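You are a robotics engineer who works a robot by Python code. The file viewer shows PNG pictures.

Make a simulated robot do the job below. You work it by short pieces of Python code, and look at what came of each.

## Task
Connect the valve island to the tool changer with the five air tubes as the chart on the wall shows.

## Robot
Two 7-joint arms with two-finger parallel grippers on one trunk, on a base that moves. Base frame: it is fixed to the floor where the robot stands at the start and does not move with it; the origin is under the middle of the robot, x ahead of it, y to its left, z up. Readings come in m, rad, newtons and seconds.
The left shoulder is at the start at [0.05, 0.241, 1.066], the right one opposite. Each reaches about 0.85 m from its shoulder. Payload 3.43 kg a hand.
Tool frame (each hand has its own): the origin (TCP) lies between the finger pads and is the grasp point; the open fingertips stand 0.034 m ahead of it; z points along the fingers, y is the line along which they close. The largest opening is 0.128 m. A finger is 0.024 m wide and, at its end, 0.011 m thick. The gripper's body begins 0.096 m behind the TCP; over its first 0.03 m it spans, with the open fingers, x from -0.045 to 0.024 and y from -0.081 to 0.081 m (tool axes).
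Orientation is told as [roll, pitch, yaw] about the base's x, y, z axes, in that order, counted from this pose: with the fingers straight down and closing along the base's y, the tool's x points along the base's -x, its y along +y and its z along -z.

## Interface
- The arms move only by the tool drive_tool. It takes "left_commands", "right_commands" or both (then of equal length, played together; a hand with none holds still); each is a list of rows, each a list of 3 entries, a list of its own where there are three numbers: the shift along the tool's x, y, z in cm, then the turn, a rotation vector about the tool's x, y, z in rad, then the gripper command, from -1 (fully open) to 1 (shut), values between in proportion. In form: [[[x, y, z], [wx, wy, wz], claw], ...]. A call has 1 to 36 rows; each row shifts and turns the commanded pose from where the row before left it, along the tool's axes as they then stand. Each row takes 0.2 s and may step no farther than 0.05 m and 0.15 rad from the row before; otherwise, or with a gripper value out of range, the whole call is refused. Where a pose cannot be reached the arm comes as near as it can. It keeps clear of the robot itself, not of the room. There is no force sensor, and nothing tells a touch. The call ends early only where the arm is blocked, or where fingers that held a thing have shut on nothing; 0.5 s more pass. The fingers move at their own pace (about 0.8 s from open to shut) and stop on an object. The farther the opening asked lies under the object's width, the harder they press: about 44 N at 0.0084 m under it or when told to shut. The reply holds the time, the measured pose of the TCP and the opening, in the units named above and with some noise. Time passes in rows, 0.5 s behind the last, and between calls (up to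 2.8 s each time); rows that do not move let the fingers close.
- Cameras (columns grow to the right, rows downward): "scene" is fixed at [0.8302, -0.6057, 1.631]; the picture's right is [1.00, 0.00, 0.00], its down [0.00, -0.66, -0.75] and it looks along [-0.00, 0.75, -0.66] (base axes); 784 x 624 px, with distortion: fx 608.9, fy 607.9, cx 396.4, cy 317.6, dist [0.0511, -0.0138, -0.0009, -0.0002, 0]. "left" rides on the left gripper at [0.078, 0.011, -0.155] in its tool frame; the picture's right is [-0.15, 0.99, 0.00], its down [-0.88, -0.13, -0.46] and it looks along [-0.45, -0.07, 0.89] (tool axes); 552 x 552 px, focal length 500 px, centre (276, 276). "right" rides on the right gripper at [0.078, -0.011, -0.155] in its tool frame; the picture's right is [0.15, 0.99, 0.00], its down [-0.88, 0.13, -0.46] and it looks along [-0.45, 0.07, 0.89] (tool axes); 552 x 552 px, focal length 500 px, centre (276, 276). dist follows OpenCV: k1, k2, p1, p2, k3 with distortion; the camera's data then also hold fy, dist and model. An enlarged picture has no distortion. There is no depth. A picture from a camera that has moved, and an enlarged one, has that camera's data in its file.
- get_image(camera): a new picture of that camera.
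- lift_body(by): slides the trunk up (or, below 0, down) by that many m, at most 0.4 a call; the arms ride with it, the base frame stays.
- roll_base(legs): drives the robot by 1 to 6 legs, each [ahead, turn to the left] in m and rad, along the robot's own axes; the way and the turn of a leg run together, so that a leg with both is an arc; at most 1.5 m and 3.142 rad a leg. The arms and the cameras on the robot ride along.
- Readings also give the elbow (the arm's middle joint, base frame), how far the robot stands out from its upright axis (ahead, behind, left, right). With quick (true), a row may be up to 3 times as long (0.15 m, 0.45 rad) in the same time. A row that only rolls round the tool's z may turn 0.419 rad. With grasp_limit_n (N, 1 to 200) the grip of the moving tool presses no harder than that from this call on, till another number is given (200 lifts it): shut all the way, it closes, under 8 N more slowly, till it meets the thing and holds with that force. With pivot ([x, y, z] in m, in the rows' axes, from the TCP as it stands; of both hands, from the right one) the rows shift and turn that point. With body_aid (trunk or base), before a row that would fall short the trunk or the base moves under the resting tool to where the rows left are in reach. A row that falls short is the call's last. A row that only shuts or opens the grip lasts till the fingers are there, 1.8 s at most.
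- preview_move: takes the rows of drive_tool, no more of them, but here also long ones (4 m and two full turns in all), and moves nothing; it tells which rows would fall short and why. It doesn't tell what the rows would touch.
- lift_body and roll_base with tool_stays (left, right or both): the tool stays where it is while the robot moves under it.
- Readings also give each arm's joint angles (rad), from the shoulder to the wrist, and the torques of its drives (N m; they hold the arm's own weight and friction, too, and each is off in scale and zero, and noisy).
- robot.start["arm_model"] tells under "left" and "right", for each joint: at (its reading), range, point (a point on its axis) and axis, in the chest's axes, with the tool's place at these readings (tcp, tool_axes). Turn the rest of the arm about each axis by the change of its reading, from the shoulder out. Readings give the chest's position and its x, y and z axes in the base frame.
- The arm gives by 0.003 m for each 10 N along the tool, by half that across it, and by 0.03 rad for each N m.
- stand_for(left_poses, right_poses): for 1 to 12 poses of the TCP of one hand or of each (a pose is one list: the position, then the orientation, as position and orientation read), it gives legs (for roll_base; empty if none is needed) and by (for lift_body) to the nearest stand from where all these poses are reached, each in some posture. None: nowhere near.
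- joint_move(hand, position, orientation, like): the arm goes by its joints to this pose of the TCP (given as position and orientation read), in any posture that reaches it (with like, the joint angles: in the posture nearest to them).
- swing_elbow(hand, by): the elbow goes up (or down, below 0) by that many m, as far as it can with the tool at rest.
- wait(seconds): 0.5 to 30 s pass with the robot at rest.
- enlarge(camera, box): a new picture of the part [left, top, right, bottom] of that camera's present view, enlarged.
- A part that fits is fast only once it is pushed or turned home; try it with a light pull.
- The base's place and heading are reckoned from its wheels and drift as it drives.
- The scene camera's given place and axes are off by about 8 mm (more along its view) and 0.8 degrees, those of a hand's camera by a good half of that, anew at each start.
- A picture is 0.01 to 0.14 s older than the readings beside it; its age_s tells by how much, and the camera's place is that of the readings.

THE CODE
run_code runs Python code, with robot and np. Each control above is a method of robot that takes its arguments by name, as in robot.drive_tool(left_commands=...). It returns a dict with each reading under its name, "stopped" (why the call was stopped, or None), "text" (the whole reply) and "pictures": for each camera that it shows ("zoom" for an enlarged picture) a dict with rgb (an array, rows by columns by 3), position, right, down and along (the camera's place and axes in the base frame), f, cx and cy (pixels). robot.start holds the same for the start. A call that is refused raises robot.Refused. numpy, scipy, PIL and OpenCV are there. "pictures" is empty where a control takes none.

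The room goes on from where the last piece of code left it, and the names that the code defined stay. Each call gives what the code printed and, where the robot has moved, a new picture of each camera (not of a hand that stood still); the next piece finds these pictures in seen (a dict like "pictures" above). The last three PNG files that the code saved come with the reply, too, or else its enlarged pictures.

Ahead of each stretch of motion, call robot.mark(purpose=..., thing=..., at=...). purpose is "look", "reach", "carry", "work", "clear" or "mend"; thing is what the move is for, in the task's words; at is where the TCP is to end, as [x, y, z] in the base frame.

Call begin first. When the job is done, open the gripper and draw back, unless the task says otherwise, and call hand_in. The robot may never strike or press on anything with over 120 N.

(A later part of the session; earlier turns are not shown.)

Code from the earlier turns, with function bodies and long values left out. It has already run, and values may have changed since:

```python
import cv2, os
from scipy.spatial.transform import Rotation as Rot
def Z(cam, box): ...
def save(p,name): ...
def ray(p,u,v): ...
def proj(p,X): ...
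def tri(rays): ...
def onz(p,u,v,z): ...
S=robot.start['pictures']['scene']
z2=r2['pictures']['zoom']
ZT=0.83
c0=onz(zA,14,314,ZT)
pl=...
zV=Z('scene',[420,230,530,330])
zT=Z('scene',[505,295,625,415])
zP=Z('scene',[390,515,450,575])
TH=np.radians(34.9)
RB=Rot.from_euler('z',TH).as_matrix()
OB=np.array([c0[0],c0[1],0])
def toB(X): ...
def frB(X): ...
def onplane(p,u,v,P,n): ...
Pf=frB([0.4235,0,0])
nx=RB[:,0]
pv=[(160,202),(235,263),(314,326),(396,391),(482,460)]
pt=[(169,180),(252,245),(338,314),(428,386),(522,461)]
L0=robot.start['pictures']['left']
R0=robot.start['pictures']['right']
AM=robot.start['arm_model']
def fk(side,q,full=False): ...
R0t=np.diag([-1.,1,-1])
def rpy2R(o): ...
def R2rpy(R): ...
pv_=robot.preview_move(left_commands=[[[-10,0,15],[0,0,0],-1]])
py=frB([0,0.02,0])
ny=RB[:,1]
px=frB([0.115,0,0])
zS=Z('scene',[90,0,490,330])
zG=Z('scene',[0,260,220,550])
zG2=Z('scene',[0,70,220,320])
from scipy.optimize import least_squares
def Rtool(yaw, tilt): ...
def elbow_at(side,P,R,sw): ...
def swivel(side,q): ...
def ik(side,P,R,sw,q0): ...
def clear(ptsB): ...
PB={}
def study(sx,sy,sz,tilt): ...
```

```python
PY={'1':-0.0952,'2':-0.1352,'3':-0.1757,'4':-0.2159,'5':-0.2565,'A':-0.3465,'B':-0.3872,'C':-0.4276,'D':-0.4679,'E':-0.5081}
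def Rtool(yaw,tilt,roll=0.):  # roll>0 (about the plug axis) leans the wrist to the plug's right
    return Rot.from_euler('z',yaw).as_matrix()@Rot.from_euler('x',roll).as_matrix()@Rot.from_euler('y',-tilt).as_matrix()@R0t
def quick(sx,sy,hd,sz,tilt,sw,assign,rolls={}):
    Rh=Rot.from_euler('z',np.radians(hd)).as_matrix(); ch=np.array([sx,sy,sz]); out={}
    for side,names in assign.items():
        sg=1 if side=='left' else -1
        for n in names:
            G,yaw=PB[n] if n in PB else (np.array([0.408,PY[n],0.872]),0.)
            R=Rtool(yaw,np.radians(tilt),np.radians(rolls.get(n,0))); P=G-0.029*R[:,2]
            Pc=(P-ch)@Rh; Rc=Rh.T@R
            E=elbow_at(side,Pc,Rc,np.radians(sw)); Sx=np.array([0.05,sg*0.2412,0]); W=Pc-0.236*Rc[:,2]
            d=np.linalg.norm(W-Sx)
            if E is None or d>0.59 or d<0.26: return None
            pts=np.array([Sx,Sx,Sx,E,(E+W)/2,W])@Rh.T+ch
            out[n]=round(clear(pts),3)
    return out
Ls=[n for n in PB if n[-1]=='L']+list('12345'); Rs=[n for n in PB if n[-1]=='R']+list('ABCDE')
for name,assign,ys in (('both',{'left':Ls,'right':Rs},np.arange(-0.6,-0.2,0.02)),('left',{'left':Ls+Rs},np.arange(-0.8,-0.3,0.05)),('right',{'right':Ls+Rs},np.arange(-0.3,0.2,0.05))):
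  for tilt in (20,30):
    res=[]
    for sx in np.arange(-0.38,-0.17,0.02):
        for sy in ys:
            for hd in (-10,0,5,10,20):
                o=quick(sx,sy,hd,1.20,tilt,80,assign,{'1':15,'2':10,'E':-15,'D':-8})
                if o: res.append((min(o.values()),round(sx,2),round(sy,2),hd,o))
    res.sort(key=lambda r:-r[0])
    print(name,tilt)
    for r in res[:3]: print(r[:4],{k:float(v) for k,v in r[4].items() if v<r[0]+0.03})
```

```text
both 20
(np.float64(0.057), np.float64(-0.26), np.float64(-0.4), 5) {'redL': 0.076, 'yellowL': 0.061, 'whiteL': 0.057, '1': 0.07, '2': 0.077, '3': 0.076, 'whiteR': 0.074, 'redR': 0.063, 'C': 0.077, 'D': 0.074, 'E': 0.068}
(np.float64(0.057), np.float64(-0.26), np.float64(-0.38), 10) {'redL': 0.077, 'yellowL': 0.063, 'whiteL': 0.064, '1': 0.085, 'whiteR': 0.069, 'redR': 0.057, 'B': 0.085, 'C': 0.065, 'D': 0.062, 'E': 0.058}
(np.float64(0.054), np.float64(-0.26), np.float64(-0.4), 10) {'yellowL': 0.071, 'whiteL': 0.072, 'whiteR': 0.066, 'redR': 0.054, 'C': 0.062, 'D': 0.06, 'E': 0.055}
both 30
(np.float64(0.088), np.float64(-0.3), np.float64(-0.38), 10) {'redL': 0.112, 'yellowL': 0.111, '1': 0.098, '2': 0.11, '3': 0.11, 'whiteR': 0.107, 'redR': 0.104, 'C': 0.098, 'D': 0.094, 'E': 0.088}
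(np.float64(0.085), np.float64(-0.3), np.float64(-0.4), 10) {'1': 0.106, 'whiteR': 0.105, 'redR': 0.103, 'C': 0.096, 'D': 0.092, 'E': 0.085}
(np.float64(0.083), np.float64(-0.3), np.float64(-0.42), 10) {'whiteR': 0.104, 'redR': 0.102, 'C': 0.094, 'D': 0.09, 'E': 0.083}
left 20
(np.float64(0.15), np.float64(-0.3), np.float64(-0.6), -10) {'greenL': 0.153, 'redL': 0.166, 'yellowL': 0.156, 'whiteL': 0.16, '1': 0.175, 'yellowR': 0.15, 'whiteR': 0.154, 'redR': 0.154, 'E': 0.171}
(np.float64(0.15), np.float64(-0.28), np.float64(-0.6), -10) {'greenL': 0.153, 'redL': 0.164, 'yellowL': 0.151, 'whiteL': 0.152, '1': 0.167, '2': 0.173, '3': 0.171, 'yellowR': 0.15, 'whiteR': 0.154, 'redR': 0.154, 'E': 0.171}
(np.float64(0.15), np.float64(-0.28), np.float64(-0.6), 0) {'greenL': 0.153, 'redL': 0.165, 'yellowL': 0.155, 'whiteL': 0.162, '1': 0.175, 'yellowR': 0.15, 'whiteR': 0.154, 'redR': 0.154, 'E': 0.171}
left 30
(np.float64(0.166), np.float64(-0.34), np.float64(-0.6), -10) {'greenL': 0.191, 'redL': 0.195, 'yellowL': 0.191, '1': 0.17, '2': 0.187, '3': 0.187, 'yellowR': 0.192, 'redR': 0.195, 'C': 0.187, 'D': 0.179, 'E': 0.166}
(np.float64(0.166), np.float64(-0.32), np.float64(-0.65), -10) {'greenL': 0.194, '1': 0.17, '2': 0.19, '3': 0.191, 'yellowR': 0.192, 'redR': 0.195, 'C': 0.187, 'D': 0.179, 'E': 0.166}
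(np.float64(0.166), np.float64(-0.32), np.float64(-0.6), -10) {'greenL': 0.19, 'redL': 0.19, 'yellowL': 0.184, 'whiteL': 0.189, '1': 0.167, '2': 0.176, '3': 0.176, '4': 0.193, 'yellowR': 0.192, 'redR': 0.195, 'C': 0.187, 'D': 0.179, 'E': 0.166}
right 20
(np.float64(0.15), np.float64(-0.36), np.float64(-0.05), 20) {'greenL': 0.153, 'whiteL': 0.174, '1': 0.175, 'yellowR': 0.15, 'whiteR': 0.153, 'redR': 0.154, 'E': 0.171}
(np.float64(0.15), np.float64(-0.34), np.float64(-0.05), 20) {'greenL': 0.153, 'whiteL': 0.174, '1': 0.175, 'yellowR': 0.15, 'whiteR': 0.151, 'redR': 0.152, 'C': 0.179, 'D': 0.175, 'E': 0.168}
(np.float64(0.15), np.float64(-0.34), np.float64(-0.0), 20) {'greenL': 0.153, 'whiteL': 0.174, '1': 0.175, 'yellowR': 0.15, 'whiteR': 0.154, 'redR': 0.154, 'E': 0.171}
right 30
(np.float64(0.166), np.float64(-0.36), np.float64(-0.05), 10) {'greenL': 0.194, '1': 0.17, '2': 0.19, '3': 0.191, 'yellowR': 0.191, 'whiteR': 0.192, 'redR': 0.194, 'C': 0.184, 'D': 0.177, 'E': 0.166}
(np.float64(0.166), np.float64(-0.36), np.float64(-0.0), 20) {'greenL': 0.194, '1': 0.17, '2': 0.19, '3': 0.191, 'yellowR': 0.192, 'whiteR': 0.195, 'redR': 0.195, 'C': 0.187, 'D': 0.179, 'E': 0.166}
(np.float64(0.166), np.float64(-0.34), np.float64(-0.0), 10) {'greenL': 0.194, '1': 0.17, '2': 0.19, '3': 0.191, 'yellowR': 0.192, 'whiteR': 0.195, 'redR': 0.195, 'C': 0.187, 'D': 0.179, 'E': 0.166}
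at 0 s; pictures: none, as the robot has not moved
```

```python
zR=Z('right',[0,0,280,280]); save(zR,'a.png'); zl2=Z('left',[0,150,320,470]); save(zl2,'b.png')
for uv in [(0,70),(35,120),(52,200),(15,145),(0,20),(22,42),(0,0),(276,0)]: print(uv,onz(R0,*uv,0))
print(onz(L0,8,205,0),onz(L0,75,257,0))
print(tri([ray(R0,52,200),ray(L0,85,262)]), tri([ray(R0,35,120),ray(L0,8,205)]))
def study(sx,sy,hd,sz,tilt,rolls={}):
    ch=np.array([sx,sy,sz]); Rh=Rot.from_euler('z',np.radians(hd)).as_matrix(); print('stand',ch,hd,'tilt',tilt)
    for side,names in (('left',Ls),('right',Rs)):
        rg=np.array(AM[side]['range'])
        for n in names:
            G,yaw=PB[n] if n in PB else (np.array([0.408,PY[n],0.872]),0.)
            R=Rtool(yaw,np.radians(tilt),np.radians(rolls.get(n,0))); P=(G-0.029*R[:,2]-ch)@Rh; R=Rh.T@R; s=''
            q=robot.start[side+'_joint angles']
            for sw in (110,95,80,65,50):
                qq=ik(side,P,R,np.radians(sw),q)
                if qq is None: s+=' none';continue
                q=qq; mg=np.minimum(q-rg[:,0],rg[:,1]-q); pts=fk(side,q,True)[2]@Rh.T+ch
                s+=' | %3d j%d %5.2f c%.3f'%(sw,mg.argmin(),mg.min(),clear(pts))
            print('%-8s'%n,s,' elbow %.2f'%q[3])
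study(-0.29,-0.38,10,1.20,30,{'1':15,'2':10,'E':-15,'D':-8})
study(-0.29,-0.38,10,1.14,30,{'1':15,'2':10,'E':-15,'D':-8})
```

```text
(0, 70) [ 0.583  -0.7626 -0.    ]
(35, 120) [ 0.6789 -0.6949  0.    ]
(52, 200) [ 0.8652 -0.6671  0.    ]
(15, 145) [ 0.7429 -0.7445  0.    ]
(0, 20) [ 0.4842 -0.7529  0.    ]
(22, 42) [ 0.5198 -0.7111  0.    ]
(0, 0) [ 0.4468 -0.7492  0.    ]
(276, 0) [ 0.3633 -0.1916  0.    ]
[ 0.6594 -0.5831 -0.    ] [ 0.8269 -0.4605  0.    ]
(array([ 2.1201, -1.9554, -3.116 ]), [np.float64(0.008181680180058654), np.float64(0.008181680180058491)]) (array([ 0.8373, -0.9887, -0.6713]), [np.float64(0.002700603512274108), np.float64(0.0027006035122740567)])
stand [-0.29 -0.38  1.2 ] 10 tilt 30
blueL     | 110 j5  0.40 c0.118 |  95 j5  0.19 c0.128 |  80 j5 -0.01 c0.144 |  65 j5 -0.18 c0.163 |  50 j5 -0.32 c0.185  elbow 2.07
greenL    | 110 j5  0.42 c0.099 |  95 j5  0.22 c0.106 |  80 j5  0.03 c0.116 |  65 j5 -0.13 c0.131 |  50 j5 -0.25 c0.148  elbow 1.87
redL      | 110 j5  0.37 c0.090 |  95 j5  0.20 c0.088 |  80 j5  0.04 c0.094 |  65 j5 -0.09 c0.107 |  50 j5 -0.20 c0.127  elbow 1.38
yellowL   | 110 j5  0.45 c0.092 |  95 j5  0.31 c0.089 |  80 j5  0.19 c0.093 |  65 j5  0.09 c0.104 |  50 j5  0.01 c0.122  elbow 1.16
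whiteL    | 110 j1  0.50 c0.110 |  95 j5  0.40 c0.106 |  80 j5  0.31 c0.108 |  65 j5  0.23 c0.116 |  50 j4  0.07 c0.129  elbow 0.84
1         | 110 j6  0.53 c0.079 |  95 j6  0.48 c0.075 |  80 j6  0.40 c0.077 |  65 j6  0.31 c0.085 |  50 j4  0.16 c0.097  elbow 0.88
2         | 110 j1  0.56 c0.091 |  95 j6  0.52 c0.087 |  80 j6  0.45 c0.089 |  65 j6  0.36 c0.097 |  50 j4  0.22 c0.110  elbow 0.88
3         | 110 j6  0.56 c0.091 |  95 j6  0.53 c0.087 |  80 j6  0.47 c0.089 |  65 j6  0.40 c0.097 |  50 j6  0.30 c0.110  elbow 0.89
4         | 110 j1  0.47 c0.117 |  95 j1  0.50 c0.113 |  80 j1  0.50 c0.115 |  65 j6  0.45 c0.123 |  50 j4  0.34 c0.136  elbow 0.85
5         | 110 j1  0.37 c0.147 |  95 j1  0.39 c0.142 |  80 j1  0.40 c0.144 |  65 j1  0.37 c0.151 |  50 j4  0.31 c0.164  elbow 0.78
blueR     | 110 j3  0.34 c0.147 |  95 j5  0.19 c0.159 |  80 j5 -0.04 c0.183 |  65 j5 -0.25 c0.207 |  50 j5 -0.43 c0.235  elbow 2.17
greenR    | 110 j5  0.39 c0.135 |  95 j5  0.18 c0.140 |  80 j5 -0.03 c0.152 |  65 j5 -0.21 c0.172 |  50 j5 -0.36 c0.195  elbow 1.90
yellowR   | 110 j5  0.39 c0.095 |  95 j5  0.21 c0.097 |  80 j5  0.05 c0.104 |  65 j5 -0.09 c0.115 |  50 j5 -0.20 c0.131  elbow 1.49
whiteR    | 110 j5  0.37 c0.086 |  95 j5  0.22 c0.085 |  80 j5  0.08 c0.090 |  65 j5 -0.04 c0.101 |  50 j5 -0.14 c0.115  elbow 1.25
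redR      | 110 j5  0.47 c0.083 |  95 j5  0.33 c0.082 |  80 j5  0.21 c0.086 |  65 j5  0.11 c0.096 |  50 j5  0.04 c0.110  elbow 1.13
A         | 110 j1  0.54 c0.126 |  95 j1  0.58 c0.121 |  80 j1  0.58 c0.124 |  65 j4  0.38 c0.133 |  50 j4  0.18 c0.148  elbow 1.03
B         | 110 j2  0.60 c0.098 |  95 j1  0.71 c0.094 |  80 j4  0.58 c0.098 |  65 j4  0.39 c0.109 |  50 j4  0.19 c0.125  elbow 1.16
C         | 110 j2  0.59 c0.079 |  95 j4  0.75 c0.077 |  80 j4  0.58 c0.082 |  65 j4  0.40 c0.091 |  50 j4  0.21 c0.104  elbow 1.26
D         | 110 j2  0.58 c0.075 |  95 j4  0.70 c0.074 |  80 j4  0.52 c0.078 |  65 j4  0.33 c0.087 |  50 j4  0.13 c0.100  elbow 1.27
E         | 110 j2  0.58 c0.070 |  95 j4  0.63 c0.069 |  80 j4  0.45 c0.073 |  65 j4  0.25 c0.082 |  50 j4  0.05 c0.094  elbow 1.29
stand [-0.29 -0.38  1.14] 10 tilt 30
blueL     | 110 j5  0.33 c0.123 |  95 j5  0.10 c0.128 |  80 j5 -0.11 c0.138 |  65 j5 -0.31 c0.152 |  50 j5 -0.47 c0.172  elbow 2.14
greenL    | 110 j5  0.34 c0.103 |  95 j5  0.13 c0.105 |  80 j5 -0.07 c0.111 |  65 j5 -0.25 c0.122 |  50 j5 -0.39 c0.139  elbow 1.94
redL      | 110 j5  0.28 c0.087 |  95 j5  0.11 c0.083 |  80 j5 -0.06 c0.087 |  65 j5 -0.21 c0.100 |  50 j5 -0.33 c0.119  elbow 1.45
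yellowL   | 110 j5  0.37 c0.087 |  95 j5  0.22 c0.082 |  80 j5  0.08 c0.086 |  65 j5 -0.03 c0.097 |  50 j5 -0.12 c0.114  elbow 1.24
whiteL    | 110 j5  0.41 c0.101 |  95 j5  0.30 c0.096 |  80 j5  0.19 c0.098 |  65 j5  0.11 c0.106 |  50 j5  0.05 c0.121  elbow 0.94
1         | 110 j6  0.50 c0.073 |  95 j6  0.45 c0.068 |  80 j6  0.38 c0.070 |  65 j6  0.29 c0.078 |  50 j6  0.19 c0.091  elbow 0.95
2         | 110 j6  0.54 c0.085 |  95 j6  0.50 c0.080 |  80 j6  0.43 c0.082 |  65 j6  0.35 c0.090 |  50 j6  0.25 c0.104  elbow 0.95
3         | 110 j6  0.54 c0.086 |  95 j6  0.52 c0.081 |  80 j6  0.47 c0.082 |  65 j6  0.40 c0.090 |  50 j6  0.31 c0.104  elbow 0.95
4         | 110 j1  0.50 c0.111 |  95 j1  0.53 c0.106 |  80 j1  0.52 c0.107 |  65 j6  0.45 c0.116 |  50 j6  0.37 c0.130  elbow 0.91
5         | 110 j1  0.40 c0.139 |  95 j1  0.42 c0.134 |  80 j1  0.42 c0.135 |  65 j1  0.40 c0.143 |  50 j4  0.35 c0.157  elbow 0.85
blueR     | 110 j3  0.26 c0.154 |  95 j5  0.11 c0.158 |  80 j5 -0.13 c0.173 |  65 j5 -0.36 c0.194 |  50 j5 -0.58 c0.218  elbow 2.25
greenR    | 110 j5  0.31 c0.138 |  95 j5  0.09 c0.138 |  80 j5 -0.13 c0.146 |  65 j5 -0.33 c0.161 |  50 j5 -0.51 c0.183  elbow 1.96
yellowR   | 110 j5  0.31 c0.096 |  95 j5  0.12 c0.095 |  80 j5 -0.05 c0.099 |  65 j5 -0.21 c0.108 |  50 j5 -0.33 c0.123  elbow 1.56
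whiteR    | 110 j5  0.29 c0.084 |  95 j5  0.12 c0.081 |  80 j5 -0.03 c0.085 |  65 j5 -0.16 c0.094 |  50 j5 -0.27 c0.109  elbow 1.32
redR      | 110 j5  0.38 c0.080 |  95 j5  0.24 c0.077 |  80 j5  0.10 c0.080 |  65 j5 -0.01 c0.089 |  50 j5 -0.09 c0.103  elbow 1.21
A         | 110 j1  0.57 c0.122 |  95 j1  0.60 c0.116 |  80 j1  0.60 c0.118 |  65 j4  0.44 c0.127 |  50 j4  0.22 c0.143  elbow 1.08
B         | 110 j2  0.62 c0.096 |  95 j1  0.73 c0.091 |  80 j4  0.65 c0.093 |  65 j4  0.45 c0.102 |  50 j4  0.24 c0.118  elbow 1.21
C         | 110 j2  0.61 c0.078 |  95 j5  0.80 c0.075 |  80 j4  0.66 c0.077 |  65 j4  0.47 c0.085 |  50 j4  0.27 c0.099  elbow 1.30
D         | 110 j2  0.60 c0.075 |  95 j5  0.70 c0.072 |  80 j5  0.56 c0.074 |  65 j4  0.39 c0.082 |  50 j4  0.18 c0.095  elbow 1.32
E         | 110 j2  0.59 c0.070 |  95 j5  0.62 c0.067 |  80 j5  0.49 c0.069 |  65 j4  0.32 c0.077 |  50 j4  0.10 c0.089  elbow 1.34
at 0 s; pictures: a.png, b.png
```

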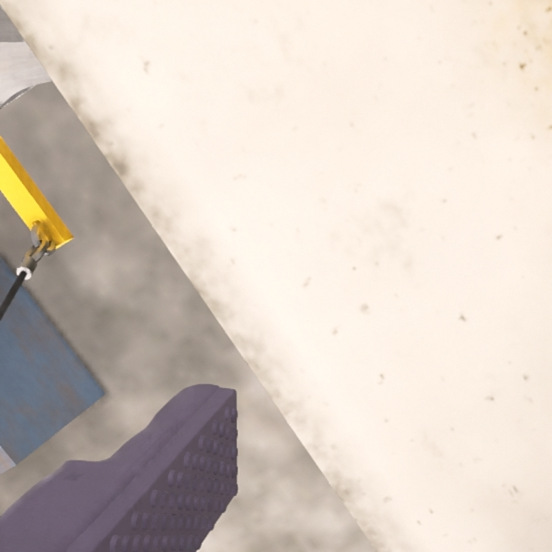

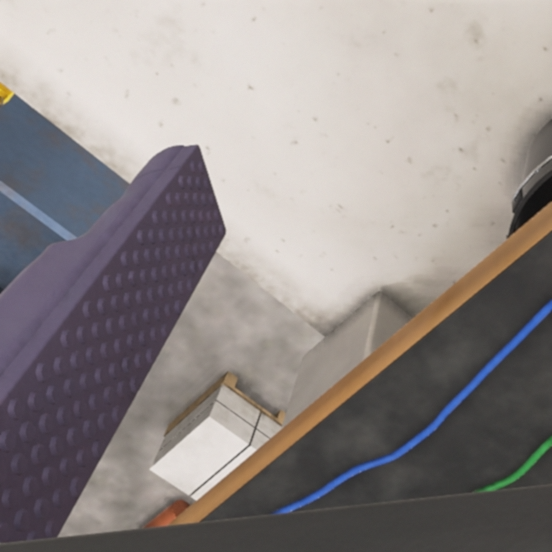

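```python
print('edge R',[toB(onz(zR,*uv,0)) for uv in [(0,6),(124,183),(250,368),(372,548)]])
print('edge L',[toB(onz(zl2,*uv,0)) for uv in [(14,94),(128,184),(222,256),(322,335)]])
print('wheel',onz(S,48,548,0.1),onz(S,50,612,0.2),onz(S,85,600,0.3))
res=[]
for sx in np.arange(-0.34,-0.22,0.01):
    for sy in np.arange(-0.38,-0.27,0.01):
        for hd in (5,8,10,12,15,18,21,25):
            o=quick(sx,sy,hd,1.22,30,95,{'left':Ls,'right':Rs},{'1':15,'2':8,'E':-20,'D':-14,'C':-12,'5':-8,'4':-5,'B':-3})
            if o: res.append((min(o.values()),round(sx,2),round(sy,2),hd,o))
res.sort(key=lambda r:-r[0])
for sy in (-0.38,-0.36,-0.34,-0.32,-0.30):
    for r in [r for r in res if abs(r[2]-sy)<1e-6][:2]: print([float(x) for x in r[:4]],{k:float(v) for k,v in r[4].items() if v<r[0]+0.02})
zW=Z('scene',[0,450,200,624]); save(zW,'a.png')
```

```text
edge R [array([-0.6256, -0.7934,  0.    ]), array([-0.4275, -0.7855,  0.    ]), array([-0.1869, -0.7798, -0.    ]), array([ 0.0914, -0.7739,  0.    ])]
edge L [array([-0.3611, -0.7737,  0.    ]), array([-0.1551, -0.7712, -0.    ]), array([ 0.0291, -0.7657,  0.    ]), array([ 0.2471, -0.7629,  0.    ])]
wheel [-0.0841  0.2041  0.1   ] [ 0.0466 -0.0005  0.2   ] [ 0.1641 -0.019   0.3   ]
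[0.103, -0.31, -0.38, 8.0] {'greenL': 0.122, 'redL': 0.109, 'yellowL': 0.112, '1': 0.103, '2': 0.109, '3': 0.114, 'whiteR': 0.117, 'redR': 0.117, 'D': 0.118, 'E': 0.108}
[0.096, -0.3, -0.38, 10.0] {'redL': 0.108, 'yellowL': 0.11, '1': 0.101, '2': 0.107, '3': 0.112, 'yellowR': 0.115, 'whiteR': 0.106, 'redR': 0.104, 'D': 0.105, 'E': 0.096}
[0.089, -0.29, -0.36, 12.0] {'redL': 0.1, 'yellowL': 0.103, '1': 0.093, '2': 0.099, '3': 0.104, 'whiteR': 0.097, 'redR': 0.093, 'D': 0.095, 'E': 0.089}
[0.085, -0.3, -0.36, 8.0] {'redL': 0.095, 'yellowL': 0.097, '1': 0.085, '2': 0.091, '3': 0.096, 'E': 0.103}
[0.079, -0.3, -0.34, 8.0] {'redL': 0.089, 'yellowL': 0.091, '1': 0.079, '2': 0.085, '3': 0.091}
[0.077, -0.29, -0.34, 10.0] {'redL': 0.088, 'yellowL': 0.09, '1': 0.077, '2': 0.083, '3': 0.089, 'E': 0.096}
[0.07, -0.31, -0.32, 5.0] {'redL': 0.082, 'yellowL': 0.084, '1': 0.07, '2': 0.078, '3': 0.083}
[0.07, -0.28, -0.32, 12.0] {'redL': 0.082, 'yellowL': 0.084, '1': 0.07, '2': 0.077, '3': 0.082, 'E': 0.09}
[0.057, -0.29, -0.3, 8.0] {'redL': 0.071, 'yellowL': 0.073, '1': 0.057, '2': 0.065, '3': 0.07}
[0.056, -0.28, -0.3, 10.0] {'redL': 0.07, 'yellowL': 0.072, '1': 0.056, '2': 0.063, '3': 0.068}
at 0 s; pictures: a.png
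```

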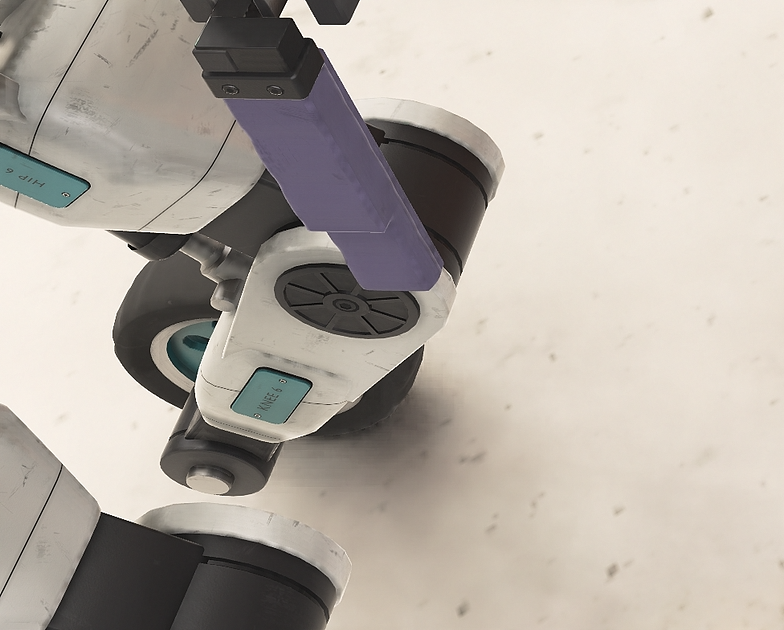

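```python
def simlegs(st,legs,n=20):
    x,y,h=st; out=[(x,y,h)]
    for d,a in legs:
        for i in range(n):
            h+=a/n/2; x+=d/n*np.cos(h); y+=d/n*np.sin(h); h+=a/n/2; out.append((x,y,h))
    return np.array(out)
st0=(*toB([0,0,0])[:2],-TH); tgt=np.array([-0.29,-0.375,np.radians(10)])
body=[((0.297,0.39),0.07),((0.35,0.28),0.05),((0.414,0.148),0.06),((0.414,0.21),0.035),((0.414,0.085),0.035),((0.477,-0.173),0.06),((0.477,-0.235),0.035),((0.318,-0.394),0.07)]
for a1 in (0.55,0.65,0.75,0.85,0.95):
  for d1 in (0.03,0.08,0.15):
    a3=tgt[2]-st0[2]+a1
    f=lambda v: simlegs(st0,[(d1,-a1),(v[0],0),(v[1],a3)])[-1,:2]-tgt[:2]
    v=least_squares(f,[0.2,0.2]).x; T=simlegs(st0,[(d1,-a1),(v[0],0),(v[1],a3)])
    c1_=9;c2_=9;ym=0
    for x,y,h in T:
        Rr=np.array([[np.cos(h),-np.sin(h)],[np.sin(h),np.cos(h)]])
        for p,r in body:
            w=Rr@p+[x,y]
            c1_=min(c1_,np.hypot(max(0.10-w[0],0),max(0.015-w[1],0))-r); c2_=min(c2_,np.hypot(max(0.25-w[0],0),max(w[1]+0.615,0))-r)
        ym=min(ym,(Rr@[0,-0.22])[1]+y)
    print(a1,d1,v,round(a3,3),'shelf %.3f pillar %.3f wheel %.3f'%(c1_,c2_,ym))
```

```text
0.55 0.03 [0.4183 0.1121] 1.334 shelf 0.012 pillar 0.034 wheel -0.596
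0.55 0.08 [0.3878 0.0887] 1.334 shelf 0.007 pillar 0.032 wheel -0.596
0.55 0.15 [0.3451 0.056 ] 1.334 shelf 0.001 pillar 0.029 wheel -0.596
0.65 0.03 [0.3584 0.1915] 1.434 shelf 0.026 pillar 0.039 wheel -0.597
0.65 0.08 [0.3298 0.1654] 1.434 shelf 0.021 pillar 0.038 wheel -0.597
0.65 0.15 [0.2898 0.129 ] 1.434 shelf 0.015 pillar 0.036 wheel -0.596
0.75 0.03 [0.3049 0.263 ] 1.534 shelf 0.036 pillar 0.040 wheel -0.598
0.75 0.08 [0.278  0.2345] 1.534 shelf 0.031 pillar 0.039 wheel -0.597
0.75 0.15 [0.2404 0.1946] 1.534 shelf 0.024 pillar 0.038 wheel -0.597
0.85 0.03 [0.2567 0.3278] 1.634 shelf 0.044 pillar 0.041 wheel -0.598
0.85 0.08 [0.2313 0.297 ] 1.634 shelf 0.039 pillar 0.040 wheel -0.598
0.85 0.15 [0.1957 0.254 ] 1.634 shelf 0.031 pillar 0.039 wheel -0.597
0.95 0.03 [0.2128 0.3866] 1.734 shelf 0.052 pillar 0.043 wheel -0.598
0.95 0.08 [0.1887 0.3538] 1.734 shelf 0.046 pillar 0.042 wheel -0.598
0.95 0.15 [0.1549 0.3078] 1.734 shelf 0.038 pillar 0.040 wheel -0.598
at 0 s; pictures: none, as the robot has not moved
```

```python
pre=tgt[:2]-0.09*np.array([np.cos(tgt[2]),np.sin(tgt[2])])
a1=0.9;d1=0.02;a3=tgt[2]-st0[2]+a1
v=least_squares(lambda v: simlegs(st0,[(d1,-a1),(v[0],0),(v[1],a3)])[-1,:2]-pre,[0.2,0.2]).x
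legs=[[d1,-a1],[float(v[0]),0.],[float(v[1]),float(a3)]]
T=simlegs(st0,legs);c1_=9;c2_=9;ym=0
for x,y,h in T:
    Rr=np.array([[np.cos(h),-np.sin(h)],[np.sin(h),np.cos(h)]])
    for p,r in body:
        w=Rr@p+[x,y]
        c1_=min(c1_,np.hypot(max(0.10-w[0],0),max(0.015-w[1],0))-r); c2_=min(c2_,np.hypot(max(0.25-w[0],0),max(w[1]+0.615,0))-r)
    ym=min(ym,(Rr@[0,-0.22])[1]+y)
print(legs,c1_,c2_,ym)
assert c1_>0.05 and c2_>0.05 and ym>-0.62 and v.min()>0
Rr=Rot.from_euler('z',tgt[2]).as_matrix()
robot.mark(purpose='reach',thing='air tubes on the bench',at=frB(np.r_[tgt[:2],0]+Rr@[0.414,0.148,1.23]).tolist())
st=robot.roll_base(legs=legs); print(st['text'])
```

```text
[[0.02, -0.9], [0.3292241814985923, 0.0], [0.22894532755360006, 1.683652834145454]] 0.10254395497533833 0.10529402927192355 -0.6126880355829698
t: 8.7
left_position: [0.5936, 0.1181, 1.0773]
left_orientation: [0.0, 0.001, 0.805]
left_width: 0.1278
left_joint angles: [1.984, 0.569, -1.321, 1.623, -1.162, 2.002, -1.951]
left_joint torques: [7.08, -2.3, 5.15, -2.77, 0.1, 0.08, 0.01]
left_elbow: [0.3348, 0.2007, 1.1789]
right_position: [0.8699, -0.0587, 1.0117]
right_orientation: [-0.001, 0.001, 0.804]
right_width: 0.1279
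right_joint angles: [1.733, 0.564, -1.222, 1.522, -1.442, 2.011, -2.131]
right_joint torques: [14.57, -0.27, 5.22, 0.32, -0.09, -0.02, -0.09]
right_elbow: [0.9182, -0.3273, 1.1182]
trunk travel left (down, up): [-0.237, 0.164]
robot x, y, heading: [0.4153, -0.285, 0.801]
stands out: [0.525, 0.28, 0.46, 0.462]
chest position: [0.4133, -0.2835, 1.0671]
chest axes: [[0.6934, 0.7206, 0.0], [-0.7206, 0.6934, 0.0001], [0.0001, 0.0, 1.0]]
cut short: leg 3
at 9 s; pictures: scene, right, left
```

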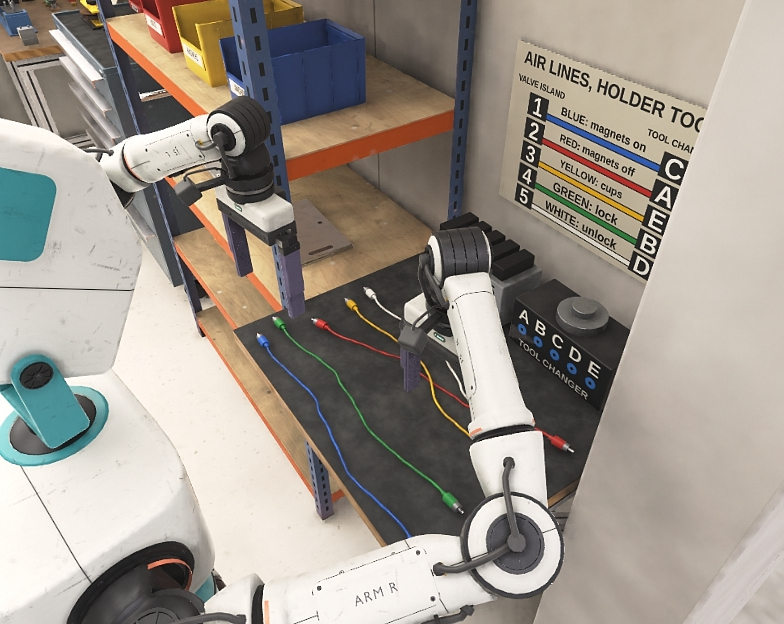

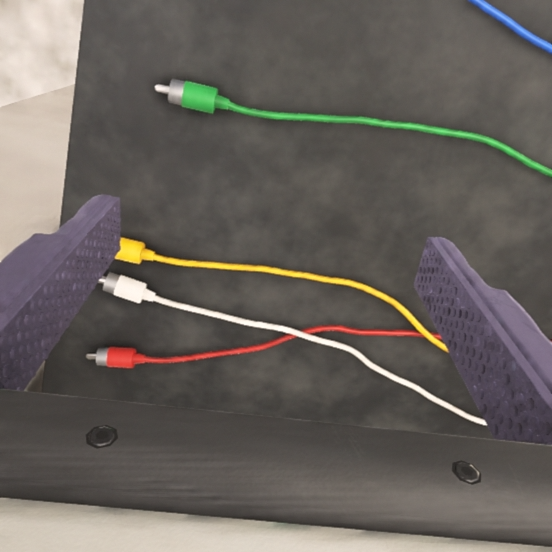

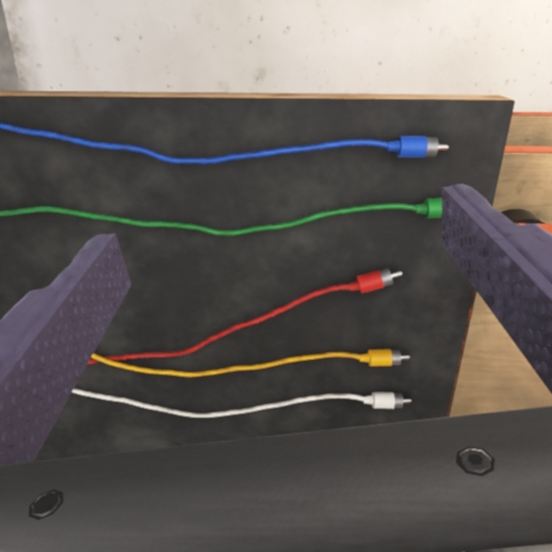

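```python
print(st['stopped'], toB([*st['robot x, y, heading'][:2],0]))
for i in range(6):
    g=robot.get_image(camera='left'); p=g['pictures']['left']; print(p['position'],p['along'],p['right'])
print(g.keys(), g['text'])
pL=seen['left'];pR=seen['right']
for n,p,uv in [('blueL',pL,(413,146)),('redL',pL,(370,281)),('yellowL',pL,(380,357)),('whiteL',pL,(384,400)),('greenR',pR,(199,96)),('whiteR',pR,(130,289)),('redR',pR,(122,358))]:
    print(n,toB(onz(p,*uv,ZT+.008)),PB[n][0])
print(toB(onz(pL,514,100,ZT)),toB(onz(pL,0,97,ZT)),toB(onz(pR,86,0,ZT)),toB(onz(pR,62,222,ZT)))
```

```text
None [-0.3902 -0.391   0.    ]
[0.5329 0.0694 1.2316] [ 0.3613  0.2783 -0.8899] [-0.6121  0.7908 -0.0012]
[0.5329 0.0694 1.2316] [ 0.3613  0.2783 -0.8899] [-0.6121  0.7908 -0.0012]
[0.5329 0.0694 1.2316] [ 0.3613  0.2783 -0.8899] [-0.6121  0.7908 -0.0012]
[0.5329 0.0694 1.2316] [ 0.3613  0.2783 -0.8899] [-0.6121  0.7908 -0.0012]
[0.5329 0.0694 1.2316] [ 0.3613  0.2783 -0.8899] [-0.6121  0.7908 -0.0012]
[0.5329 0.0694 1.2316] [ 0.3613  0.2783 -0.8899] [-0.6121  0.7908 -0.0012]
dict_keys(['stopped', 'text', 'taken', 'pictures']) taken
blueL [-0.0087 -0.0569  0.838 ] [ 0.0312 -0.0725  0.838 ]
redL [ 0.1113 -0.0744  0.838 ] [ 0.1444 -0.0923  0.838 ]
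yellowL [ 0.1931 -0.0535  0.838 ] [ 0.2229 -0.0758  0.838 ]
whiteL [ 0.246  -0.0418  0.838 ] [ 0.273 -0.068  0.838]
greenR [ 0.0937 -0.5229  0.838 ] [ 0.1101 -0.5325  0.838 ]
whiteR [ 0.2433 -0.5348  0.838 ] [ 0.2542 -0.5512  0.838 ]
redR [ 0.308  -0.5277  0.838 ] [ 0.3161 -0.5487  0.838 ]
[-0.0455  0.0163  0.83  ] [-0.0282 -0.3758  0.83  ] [ 0.0655 -0.6007  0.83  ] [ 0.2106 -0.5932  0.83  ]
at 9 s; pictures: none, as the robot has not moved
```

```python
RB0,OB0=RB.copy(),OB.copy()   # bench frame as the scene camera has it
def refit(obs):
    global RB,OB,TH
    def f(v):
        Rz=Rot.from_euler('z',v[2]).as_matrix()
        return np.concatenate([proj(p,Rz@PB[n][0]+[v[0],v[1],v[3]])-uv for n,p,uv in obs])
    r=least_squares(f,[OB[0],OB[1],TH,0]); print(r.x,np.degrees(r.x[2]),r.fun.round(1))
    TH=r.x[2];RB=Rot.from_euler('z',TH).as_matrix();OB=np.array([r.x[0],r.x[1],0])
refit([('blueL',pL,(413,146)),('redL',pL,(370,281)),('yellowL',pL,(380,357)),('whiteL',pL,(384,400)),('greenR',pR,(199,96)),('whiteR',pR,(130,289)),('redR',pR,(122,358))])
ch=toB(st['chest position']); ax=np.array(st['chest axes'][0])@RB; hd=np.degrees(np.arctan2(ax[1],ax[0])); print(ch,hd)
ROLL={'1':15,'2':8,'E':-20,'D':-14,'C':-12,'5':-5,'4':-3,'B':-3}
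for d in (0.05,0.06,0.07,0.08,0.09):
  for da in (-4,-2,0,2):
    e=simlegs((ch[0],ch[1],np.radians(hd)),[(d,np.radians(da))])[-1]
    o=quick(e[0],e[1],np.degrees(e[2]),1.22,30,95,{'left':Ls,'right':Rs},ROLL)
    print(d,da,e,o and {k:float(v) for k,v in o.items() if v<min(o.values())+0.015})
```

```text
[0.4699 0.2381 0.6564 0.0175] 37.60972963061224 [-3.2  0.9 -0.1  0.1  0.4 -0.4 -0.7 -1.   3.1 -2.2  0.7  2.  -1.2  1.7]
[-0.3631 -0.3787  1.0671] 8.492288064357426
0.05 -4 [-0.3134 -0.373   0.0784] None
0.05 -2 [-0.3135 -0.3721  0.1133] {'redL': 0.104, 'yellowL': 0.107, '1': 0.097, '2': 0.103, '3': 0.108}
0.05 0 [-0.3137 -0.3713  0.1482] None
0.05 2 [-0.3138 -0.3704  0.1831] None
0.06 -4 [-0.3035 -0.3719  0.0784] {'redL': 0.091, 'yellowL': 0.091, '1': 0.077, '2': 0.083, '3': 0.087}
0.06 -2 [-0.3036 -0.3708  0.1133] {'redL': 0.096, 'yellowL': 0.098, '1': 0.085, '2': 0.091, '3': 0.096}
0.06 0 [-0.3038 -0.3698  0.1482] {'redL': 0.103, 'yellowL': 0.105, '1': 0.094, '2': 0.101, '3': 0.105, 'E': 0.104}
0.06 2 [-0.3039 -0.3688  0.1831] None
0.07 -4 [-0.2936 -0.3708  0.0784] {'1': 0.067, '2': 0.073, '3': 0.076}
0.07 -2 [-0.2937 -0.3695  0.1133] {'yellowL': 0.088, '1': 0.074, '2': 0.08, '3': 0.084}
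0.07 0 [-0.2939 -0.3683  0.1482] {'redL': 0.095, 'yellowL': 0.096, '1': 0.083, '2': 0.089, '3': 0.093, 'E': 0.097}
0.07 2 [-0.2941 -0.3671  0.1831] {'redL': 0.101, 'yellowL': 0.103, '1': 0.092, '2': 0.098, '3': 0.103, 'whiteR': 0.102, 'redR': 0.099, 'D': 0.101, 'E': 0.093}
0.08 -4 [-0.2836 -0.3696  0.0784] {'yellowL': 0.073, '1': 0.058, '2': 0.063, '3': 0.066}
0.08 -2 [-0.2838 -0.3682  0.1133] {'1': 0.064, '2': 0.07, '3': 0.074}
0.08 0 [-0.284  -0.3669  0.1482] {'yellowL': 0.086, '1': 0.072, '2': 0.078, '3': 0.082}
0.08 2 [-0.2842 -0.3655  0.1831] {'redL': 0.093, 'yellowL': 0.094, '1': 0.081, '2': 0.087, '3': 0.091, 'redR': 0.093, 'D': 0.094, 'E': 0.088}
0.09 -4 [-0.2737 -0.3685  0.0784] {'1': 0.049, '2': 0.053, '3': 0.057}
0.09 -2 [-0.2739 -0.3669  0.1133] {'1': 0.055, '2': 0.06, '3': 0.064}
0.09 0 [-0.2741 -0.3654  0.1482] {'1': 0.062, '2': 0.068, '3': 0.071}
0.09 2 [-0.2744 -0.3638  0.1831] {'yellowL': 0.084, '1': 0.07, '2': 0.076, '3': 0.08, 'E': 0.082}
at 9 s; pictures: none, as the robot has not moved
```

```python
import time
from scipy.ndimage import map_coordinates, gaussian_filter
DIM=dict(rb=0.0075,rc=0.0073,rs=0.0025,lb=0.020,lc=0.008,ls=0.009)
def axis_of(yaw,pitch=0.): return np.array([np.cos(yaw)*np.cos(pitch),np.sin(yaw)*np.cos(pitch),np.sin(pitch)])
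def contour(C,a,cam,D=None,parts=None):
    # C centre of coloured body, a axis toward the tip; gives points, tangents and part names
    D=D or DIM; w=cam-C; wa=w@a; wp=w-wa*a; d=np.linalg.norm(wp); e1=wp/d; e2=np.cross(a,e1)
    P=[];T=[];N=[]; h=D['lb']/2
    def side(r,s0,s1,n,name):
        ph=np.arccos(r/d)
        for sg in (1,-1):
            for s in np.linspace(s0,s1,n): P.append(C+s*a+r*(np.cos(ph)*e1+sg*np.sin(ph)*e2));T.append(a);N.append(name)
    def arc(r,s,phs,name):
        for ph in np.radians(phs): P.append(C+s*a+r*(np.cos(ph)*e1+np.sin(ph)*e2));T.append(-np.sin(ph)*e1+np.cos(ph)*e2);N.append(name)
    side(D['rb'],-h+.002,h-.002,10,'body'); side(D['rc'],h+.002,h+D['lc']-.0015,4,'collar')
    side(D['rs'],h+D['lc']+.0045,h+D['lc']+D['ls']-.002,3,'stem')
    arc(D['rb'],h,np.linspace(-65,65,11),'mid'); arc(D['rc'],h+D['lc'],np.linspace(-65,65,11),'front'); arc(D['rb'],-h,[-70,-60,-50,-40,40,50,60,70],'rear')
    P,T,N=np.array(P),np.array(T),np.array(N)
    if parts: m=np.isin(N,parts); P,T,N=P[m],T[m],N[m]
    return P,T,N
def edge_search(img,uv,nn,rad,sig):
    ts=np.arange(-rad,rad+.01,0.5); xy=uv[:,None,:]+ts[None,:,None]*nn[:,None,:]
    pr=np.stack([map_coordinates(img[...,c],[xy[...,1],xy[...,0]],order=1,mode='nearest') for c in range(3)],-1)
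    g=np.linalg.norm(np.gradient(pr,axis=1),axis=2); k=(g*np.exp(-0.5*(ts/(0.9*rad))**2)).argmax(1)
    return uv+ts[k,None]*nn, g[np.arange(len(k)),k]
def fit_outline(z,model,v0,rads=(3,2,1.2,0.7,0.5),prior=None):
    v=np.array(v0,float); P,T,N=model(v); pxmm=z['f']/np.linalg.norm(P.mean(0)-z['position'])/1000
    img=cv2.GaussianBlur(z['rgb'].astype(np.float32),(0,0),max(1.,0.1*pxmm))
    for rad in rads:
        P,T,N=model(v); uv=proj(z,P); t=proj(z,P+1e-4*T)-uv; t/=np.linalg.norm(t,axis=1)[:,None]; nn=t[:,::-1]*[1,-1]
        e,g=edge_search(img,uv,nn,rad*pxmm,1); w=np.clip(g/np.median(g),0,1)
        w*= (uv[:,0]>2)&(uv[:,1]>2)&(uv[:,0]<img.shape[1]-2)&(uv[:,1]<img.shape[0]-2)
        def f(x):
            r=w*((proj(z,model(x)[0])-e)*nn).sum(1)/pxmm
            return r if prior is None else np.r_[r,prior(x)]
        r=least_squares(f,v,loss='soft_l1',f_scale=0.1*rad,x_scale='jac'); v=r.x
    res=r.fun[:len(e)]
    return v,np.mean(np.abs(res)<0.15),e,res,N
HUE={'blue':108,'green':66,'red':0,'yellow':22}
def cmask(rgb,col):
    h=cv2.cvtColor(cv2.GaussianBlur(rgb,(0,0),1.2),cv2.COLOR_RGB2HSV).astype(int)
    if col=='white': return ((h[...,1]<45)&(h[...,2]>175)).astype(np.uint8)
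    dh=np.abs((h[...,0]-HUE[col]+90)%180-90)
    return ((dh<(14 if col=='green' else 8))&(h[...,1]>(125 if col=='yellow' else 95))&(h[...,2]>70)).astype(np.uint8)
def zoom_at(cam,p,X,half):
    uv=proj(p,X); H,W=p['rgb'].shape[:2]
    if (X-p['position'])@p['along']<0.03 or not(5<uv[0]<W-5 and 5<uv[1]<H-5): return None
    r=max(half*p['f']/np.linalg.norm(X-p['position']),42)
    r=min(r,H/2-1); c=np.clip(uv,[r,r],[W-r,H-r])
    return Z(cam,[int(c[0]-r),int(c[1]-r),int(c[0]+r),int(c[1]+r)])
def fit_plug(z,col,C,yaw,dims=False):
    pxmm=z['f']/np.linalg.norm(C-z['position'])/1000; k=int(8*pxmm)|1
    m=cv2.morphologyEx(cmask(z['rgb'],col),cv2.MORPH_CLOSE,np.ones((5,5),np.uint8))
    m=cv2.morphologyEx(m,cv2.MORPH_OPEN,cv2.getStructuringElement(cv2.MORPH_ELLIPSE,(k,k)))
    n,lab,stt,cen=cv2.connectedComponentsWithStats(m)
    if n<2: return None
    i=1+np.linalg.norm(cen[1:]-proj(z,C),axis=1).argmin(); C=onz(z,*cen[i],C[2]); o=z['position']
    cen_=lambda v: o+(np.r_[v[0],v[1],C[2]]-o)*v[3]
    model=lambda v: contour(cen_(v),axis_of(v[2]),o)
    best=None
    for ds in (0,-0.002,0.002):
        a=axis_of(yaw); r=fit_outline(z,model,[C[0]+ds*a[0],C[1]+ds*a[1],yaw,1.],prior=lambda x:[(x[3]-1)*5])
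        if best is None or r[1]>best[1]: best=r
    v,q,e,res,N=best
    im=z['rgb'].copy()
    for u in proj(z,model(v)[0]): cv2.circle(im,(int(round(u[0])),int(round(u[1]))),2,(255,0,255),-1)
    return dict(C=cen_(v),yaw=v[2],scale=v[3],q=q,im=im,z=z,res=res,N=N)
def sheet(ims,name,cols=3,w=390):
    ims=[cv2.resize(i,(w,int(w*i.shape[0]/i.shape[1])),interpolation=cv2.INTER_AREA) for i in ims]; h=max(i.shape[0] for i in ims)
    rows=(len(ims)+cols-1)//cols; out=np.zeros((rows*h,min(cols,len(ims))*w,3),np.uint8)
    for k,i in enumerate(ims): out[k//cols*h:k//cols*h+i.shape[0],k%cols*w:k%cols*w+w]=i
    save(out,name)
t0=time.time(); RAW=[]; ims=[]
for cam,names in (('left',['blueL','redL','yellowL','whiteL']),('right',['greenR','whiteR','redR'])):
    for n in names:
        C=frB(PB[n][0])+[0,0,0.0175]; z=zoom_at(cam,seen[cam],C,0.035)
        f=fit_plug(z,n[:-1],C,PB[n][1]+TH); RAW.append((1,cam,n,f,st)); ims.append(f['im']); print(n,f['C'],np.degrees(f['yaw']-TH),f['scale'],f['q'])
sheet(ims,'a.png'); print(time.time()-t0)
FULL={0:(robot.start['pictures'],robot.start),1:(dict(seen),st)}
```

```text
blueL [0.5382 0.1995 0.8575] 89.10737099830628 0.9946810266850695 0.875
redL [0.6425 0.2562 0.85  ] 107.55382158922882 1.0145545876324442 0.625
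yellowL [0.6946 0.315  0.8542] 91.05763613045872 1.0035615219176774 0.859375
whiteL [0.7275 0.3483 0.8591] 88.21355337674153 0.9903705767141783 0.90625
greenR [ 0.8865 -0.1152  0.8443] -85.85264487296058 1.0360333887407285 0.8125
whiteR [ 1.0125 -0.0418  0.8455] -95.25166971408336 1.032172788426562 0.953125
redR [ 1.0585 -0.0016  0.8477] -76.62460442154645 1.0250869563074787 0.90625
7.870995044708252
at 9 s; pictures: a.png
```

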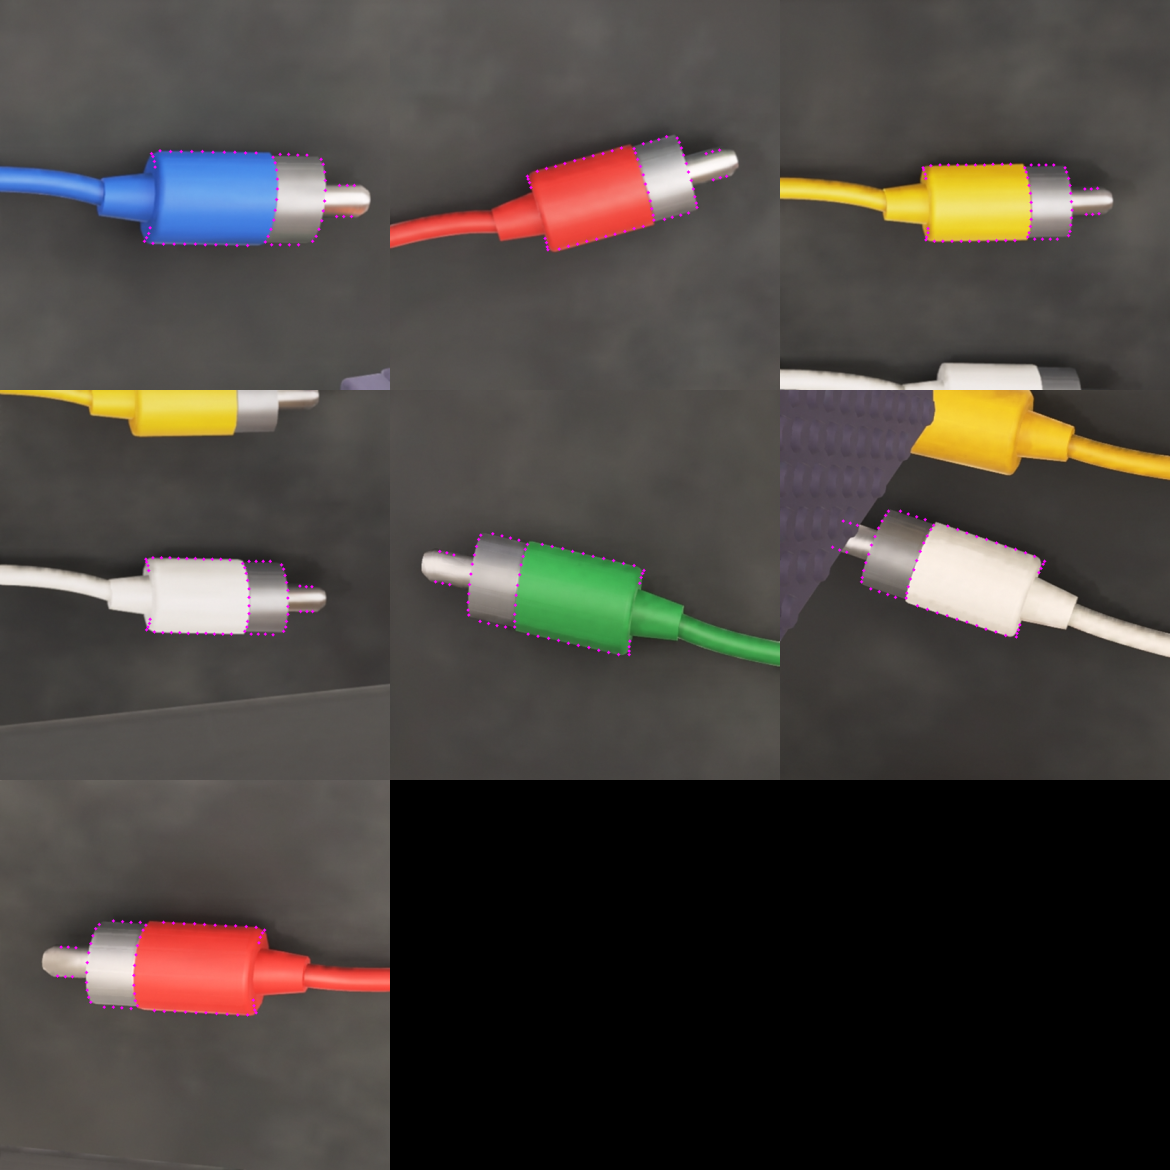

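```python
def toolpose(st,side): return np.array(st[side+'_position']),rpy2R(st[side+'_orientation'])
def hidden(st,side,X):
    P,R=toolpose(st,side); c=np.array([0.078,0.011 if side=='left' else -0.011,-0.155]); x=(X-P)@R; w=st[side+'_width']/2
    L=c+(x-c)*np.linspace(0,0.98,200)[:,None]
    return bool((((L[:,2]<-0.096)&(L[:,0]<0.022))|((np.abs(L[:,0])<0.013)&(np.abs(L[:,1])>w-.001)&(np.abs(L[:,1])<w+0.013)&(L[:,2]<0.035))).any())
def look_plugs(k,st,pics,names,dz,cams=('left','right')):
    ims=[]
    for cam in cams:
        for n in names:
            C=frB(PB[n][0])+[0,0,dz]
            if hidden(st,cam,C): continue
            z=zoom_at(cam,pics[cam],C,0.035)
            if z is None: continue
            f=fit_plug(z,n[:-1],C,PB[n][1]+TH)
            if f is None: continue
            RAW.append((k,cam,n,f,st)); ims.append(f['im']); print(k,cam,n,f['C'],'yaw %.1f scale %.3f q %.2f'%(np.degrees(f['yaw']-TH),f['scale'],f['q']))
    return ims
def snap(): return {c:robot.get_image(camera=c)['pictures'][c] for c in ('left','right','scene')}
st=robot.roll_base(legs=[[0.064,0.017]]); print(st['text'])
FULL[2]=(snap(),st); sheet(look_plugs(2,st,FULL[2][0],list(PB),0.013),'a.png',4,280)
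st=robot.lift_body(by=0.153); print(st['text'])
FULL[3]=(snap(),st); sheet(look_plugs(3,st,FULL[3][0],list(PB),0.013),'b.png',4,280)
```

```text
t: 9.9
left_position: [0.6309, 0.1663, 1.0761]
left_orientation: [-0.001, 0.001, 0.821]
left_width: 0.1278
left_joint angles: [1.984, 0.569, -1.321, 1.623, -1.162, 2.002, -1.951]
left_joint torques: [7.05, -1.62, 5.33, -2.4, 0.1, 0.04, -0.05]
left_elbow: [0.3728, 0.2454, 1.1797]
right_position: [0.9096, -0.0064, 1.0106]
right_orientation: [-0.002, 0.0, 0.821]
right_width: 0.1279
right_joint angles: [1.733, 0.564, -1.222, 1.522, -1.443, 2.011, -2.131]
right_joint torques: [14.49, -0.24, 5.1, 0.16, -0.14, 0.01, -0.13]
right_elbow: [0.9605, -0.2719, 1.1165]
trunk travel left (down, up): [-0.237, 0.164]
robot x, y, heading: [0.4572, -0.237, 0.821]
stands out: [0.525, 0.28, 0.459, 0.462]
chest position: [0.4583, -0.2386, 1.0655]
chest axes: [[0.6813, 0.732, -0.0003], [-0.732, 0.6813, 0.0], [0.0002, 0.0002, 1.0]]
2 left blueL [0.5371 0.198  0.8623] yaw 89.2 scale 0.970 q 0.84
2 left greenL [0.5579 0.25   0.8572] yaw 93.3 scale 0.984 q 0.81
2 left redL [0.6404 0.2548 0.8507] yaw 107.6 scale 1.001 q 0.94
2 left yellowL [0.6914 0.3111 0.8601] yaw 91.1 scale 0.976 q 0.92
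2 left whiteL [0.7283 0.3511 0.8552] yaw 88.6 scale 0.989 q 0.92
2 right yellowR [ 0.988  -0.0684  0.8495] yaw -87.8 scale 1.005 q 0.95
2 right whiteR [ 1.0084 -0.0449  0.8486] yaw -94.8 scale 1.008 q 0.84
2 right redR [ 1.0493 -0.0013  0.8507] yaw -76.6 scale 1.001 q 0.77
t: 12.4
left_position: [0.6295, 0.1661, 1.2291]
left_orientation: [-0.001, 0.001, 0.821]
left_width: 0.1278
left_joint angles: [1.986, 0.569, -1.325, 1.621, -1.161, 2.0, -1.953]
left_joint torques: [7.25, -2.3, 5.61, -2.76, 0.21, 0.11, -0.06]
left_elbow: [0.373, 0.2444, 1.3319]
right_position: [0.9096, -0.0077, 1.1635]
right_orientation: [0.0, 0.0, 0.819]
right_width: 0.1279
right_joint angles: [1.731, 0.565, -1.22, 1.522, -1.443, 2.012, -2.131]
right_joint torques: [14.99, -1.1, 5.31, -0.29, -0.01, 0.16, -0.18]
right_elbow: [0.9579, -0.2705, 1.2706]
trunk travel left (down, up): [-0.39, 0.011]
robot x, y, heading: [0.4575, -0.2367, 0.821]
stands out: [0.525, 0.28, 0.459, 0.463]
chest position: [0.4579, -0.2383, 1.2196]
chest axes: [[0.6812, 0.7321, -0.0002], [-0.7321, 0.6812, 0.0], [0.0001, 0.0001, 1.0]]
3 left blueL [0.5365 0.199  0.8626] yaw 88.5 scale 0.978 q 0.77
3 left greenL [0.5572 0.2519 0.8519] yaw 92.7 scale 0.998 q 0.91
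3 left redL [0.6415 0.2524 0.8522] yaw 107.7 scale 0.998 q 0.88
3 left yellowL [0.6905 0.3112 0.8618] yaw 90.9 scale 0.980 q 0.88
3 left whiteL [0.725  0.3471 0.8632] yaw 88.7 scale 0.977 q 0.89
3 right yellowR [ 0.9909 -0.0675  0.8472] yaw -87.8 scale 1.008 q 0.89
3 right whiteR [ 1.0109 -0.0439  0.8481] yaw -95.1 scale 1.006 q 0.94
3 right redR [ 1.0576 -0.0035  0.8485] yaw -76.9 scale 1.005 q 0.86
at 12 s; pictures: scene, right, left, a.png, b.png
```

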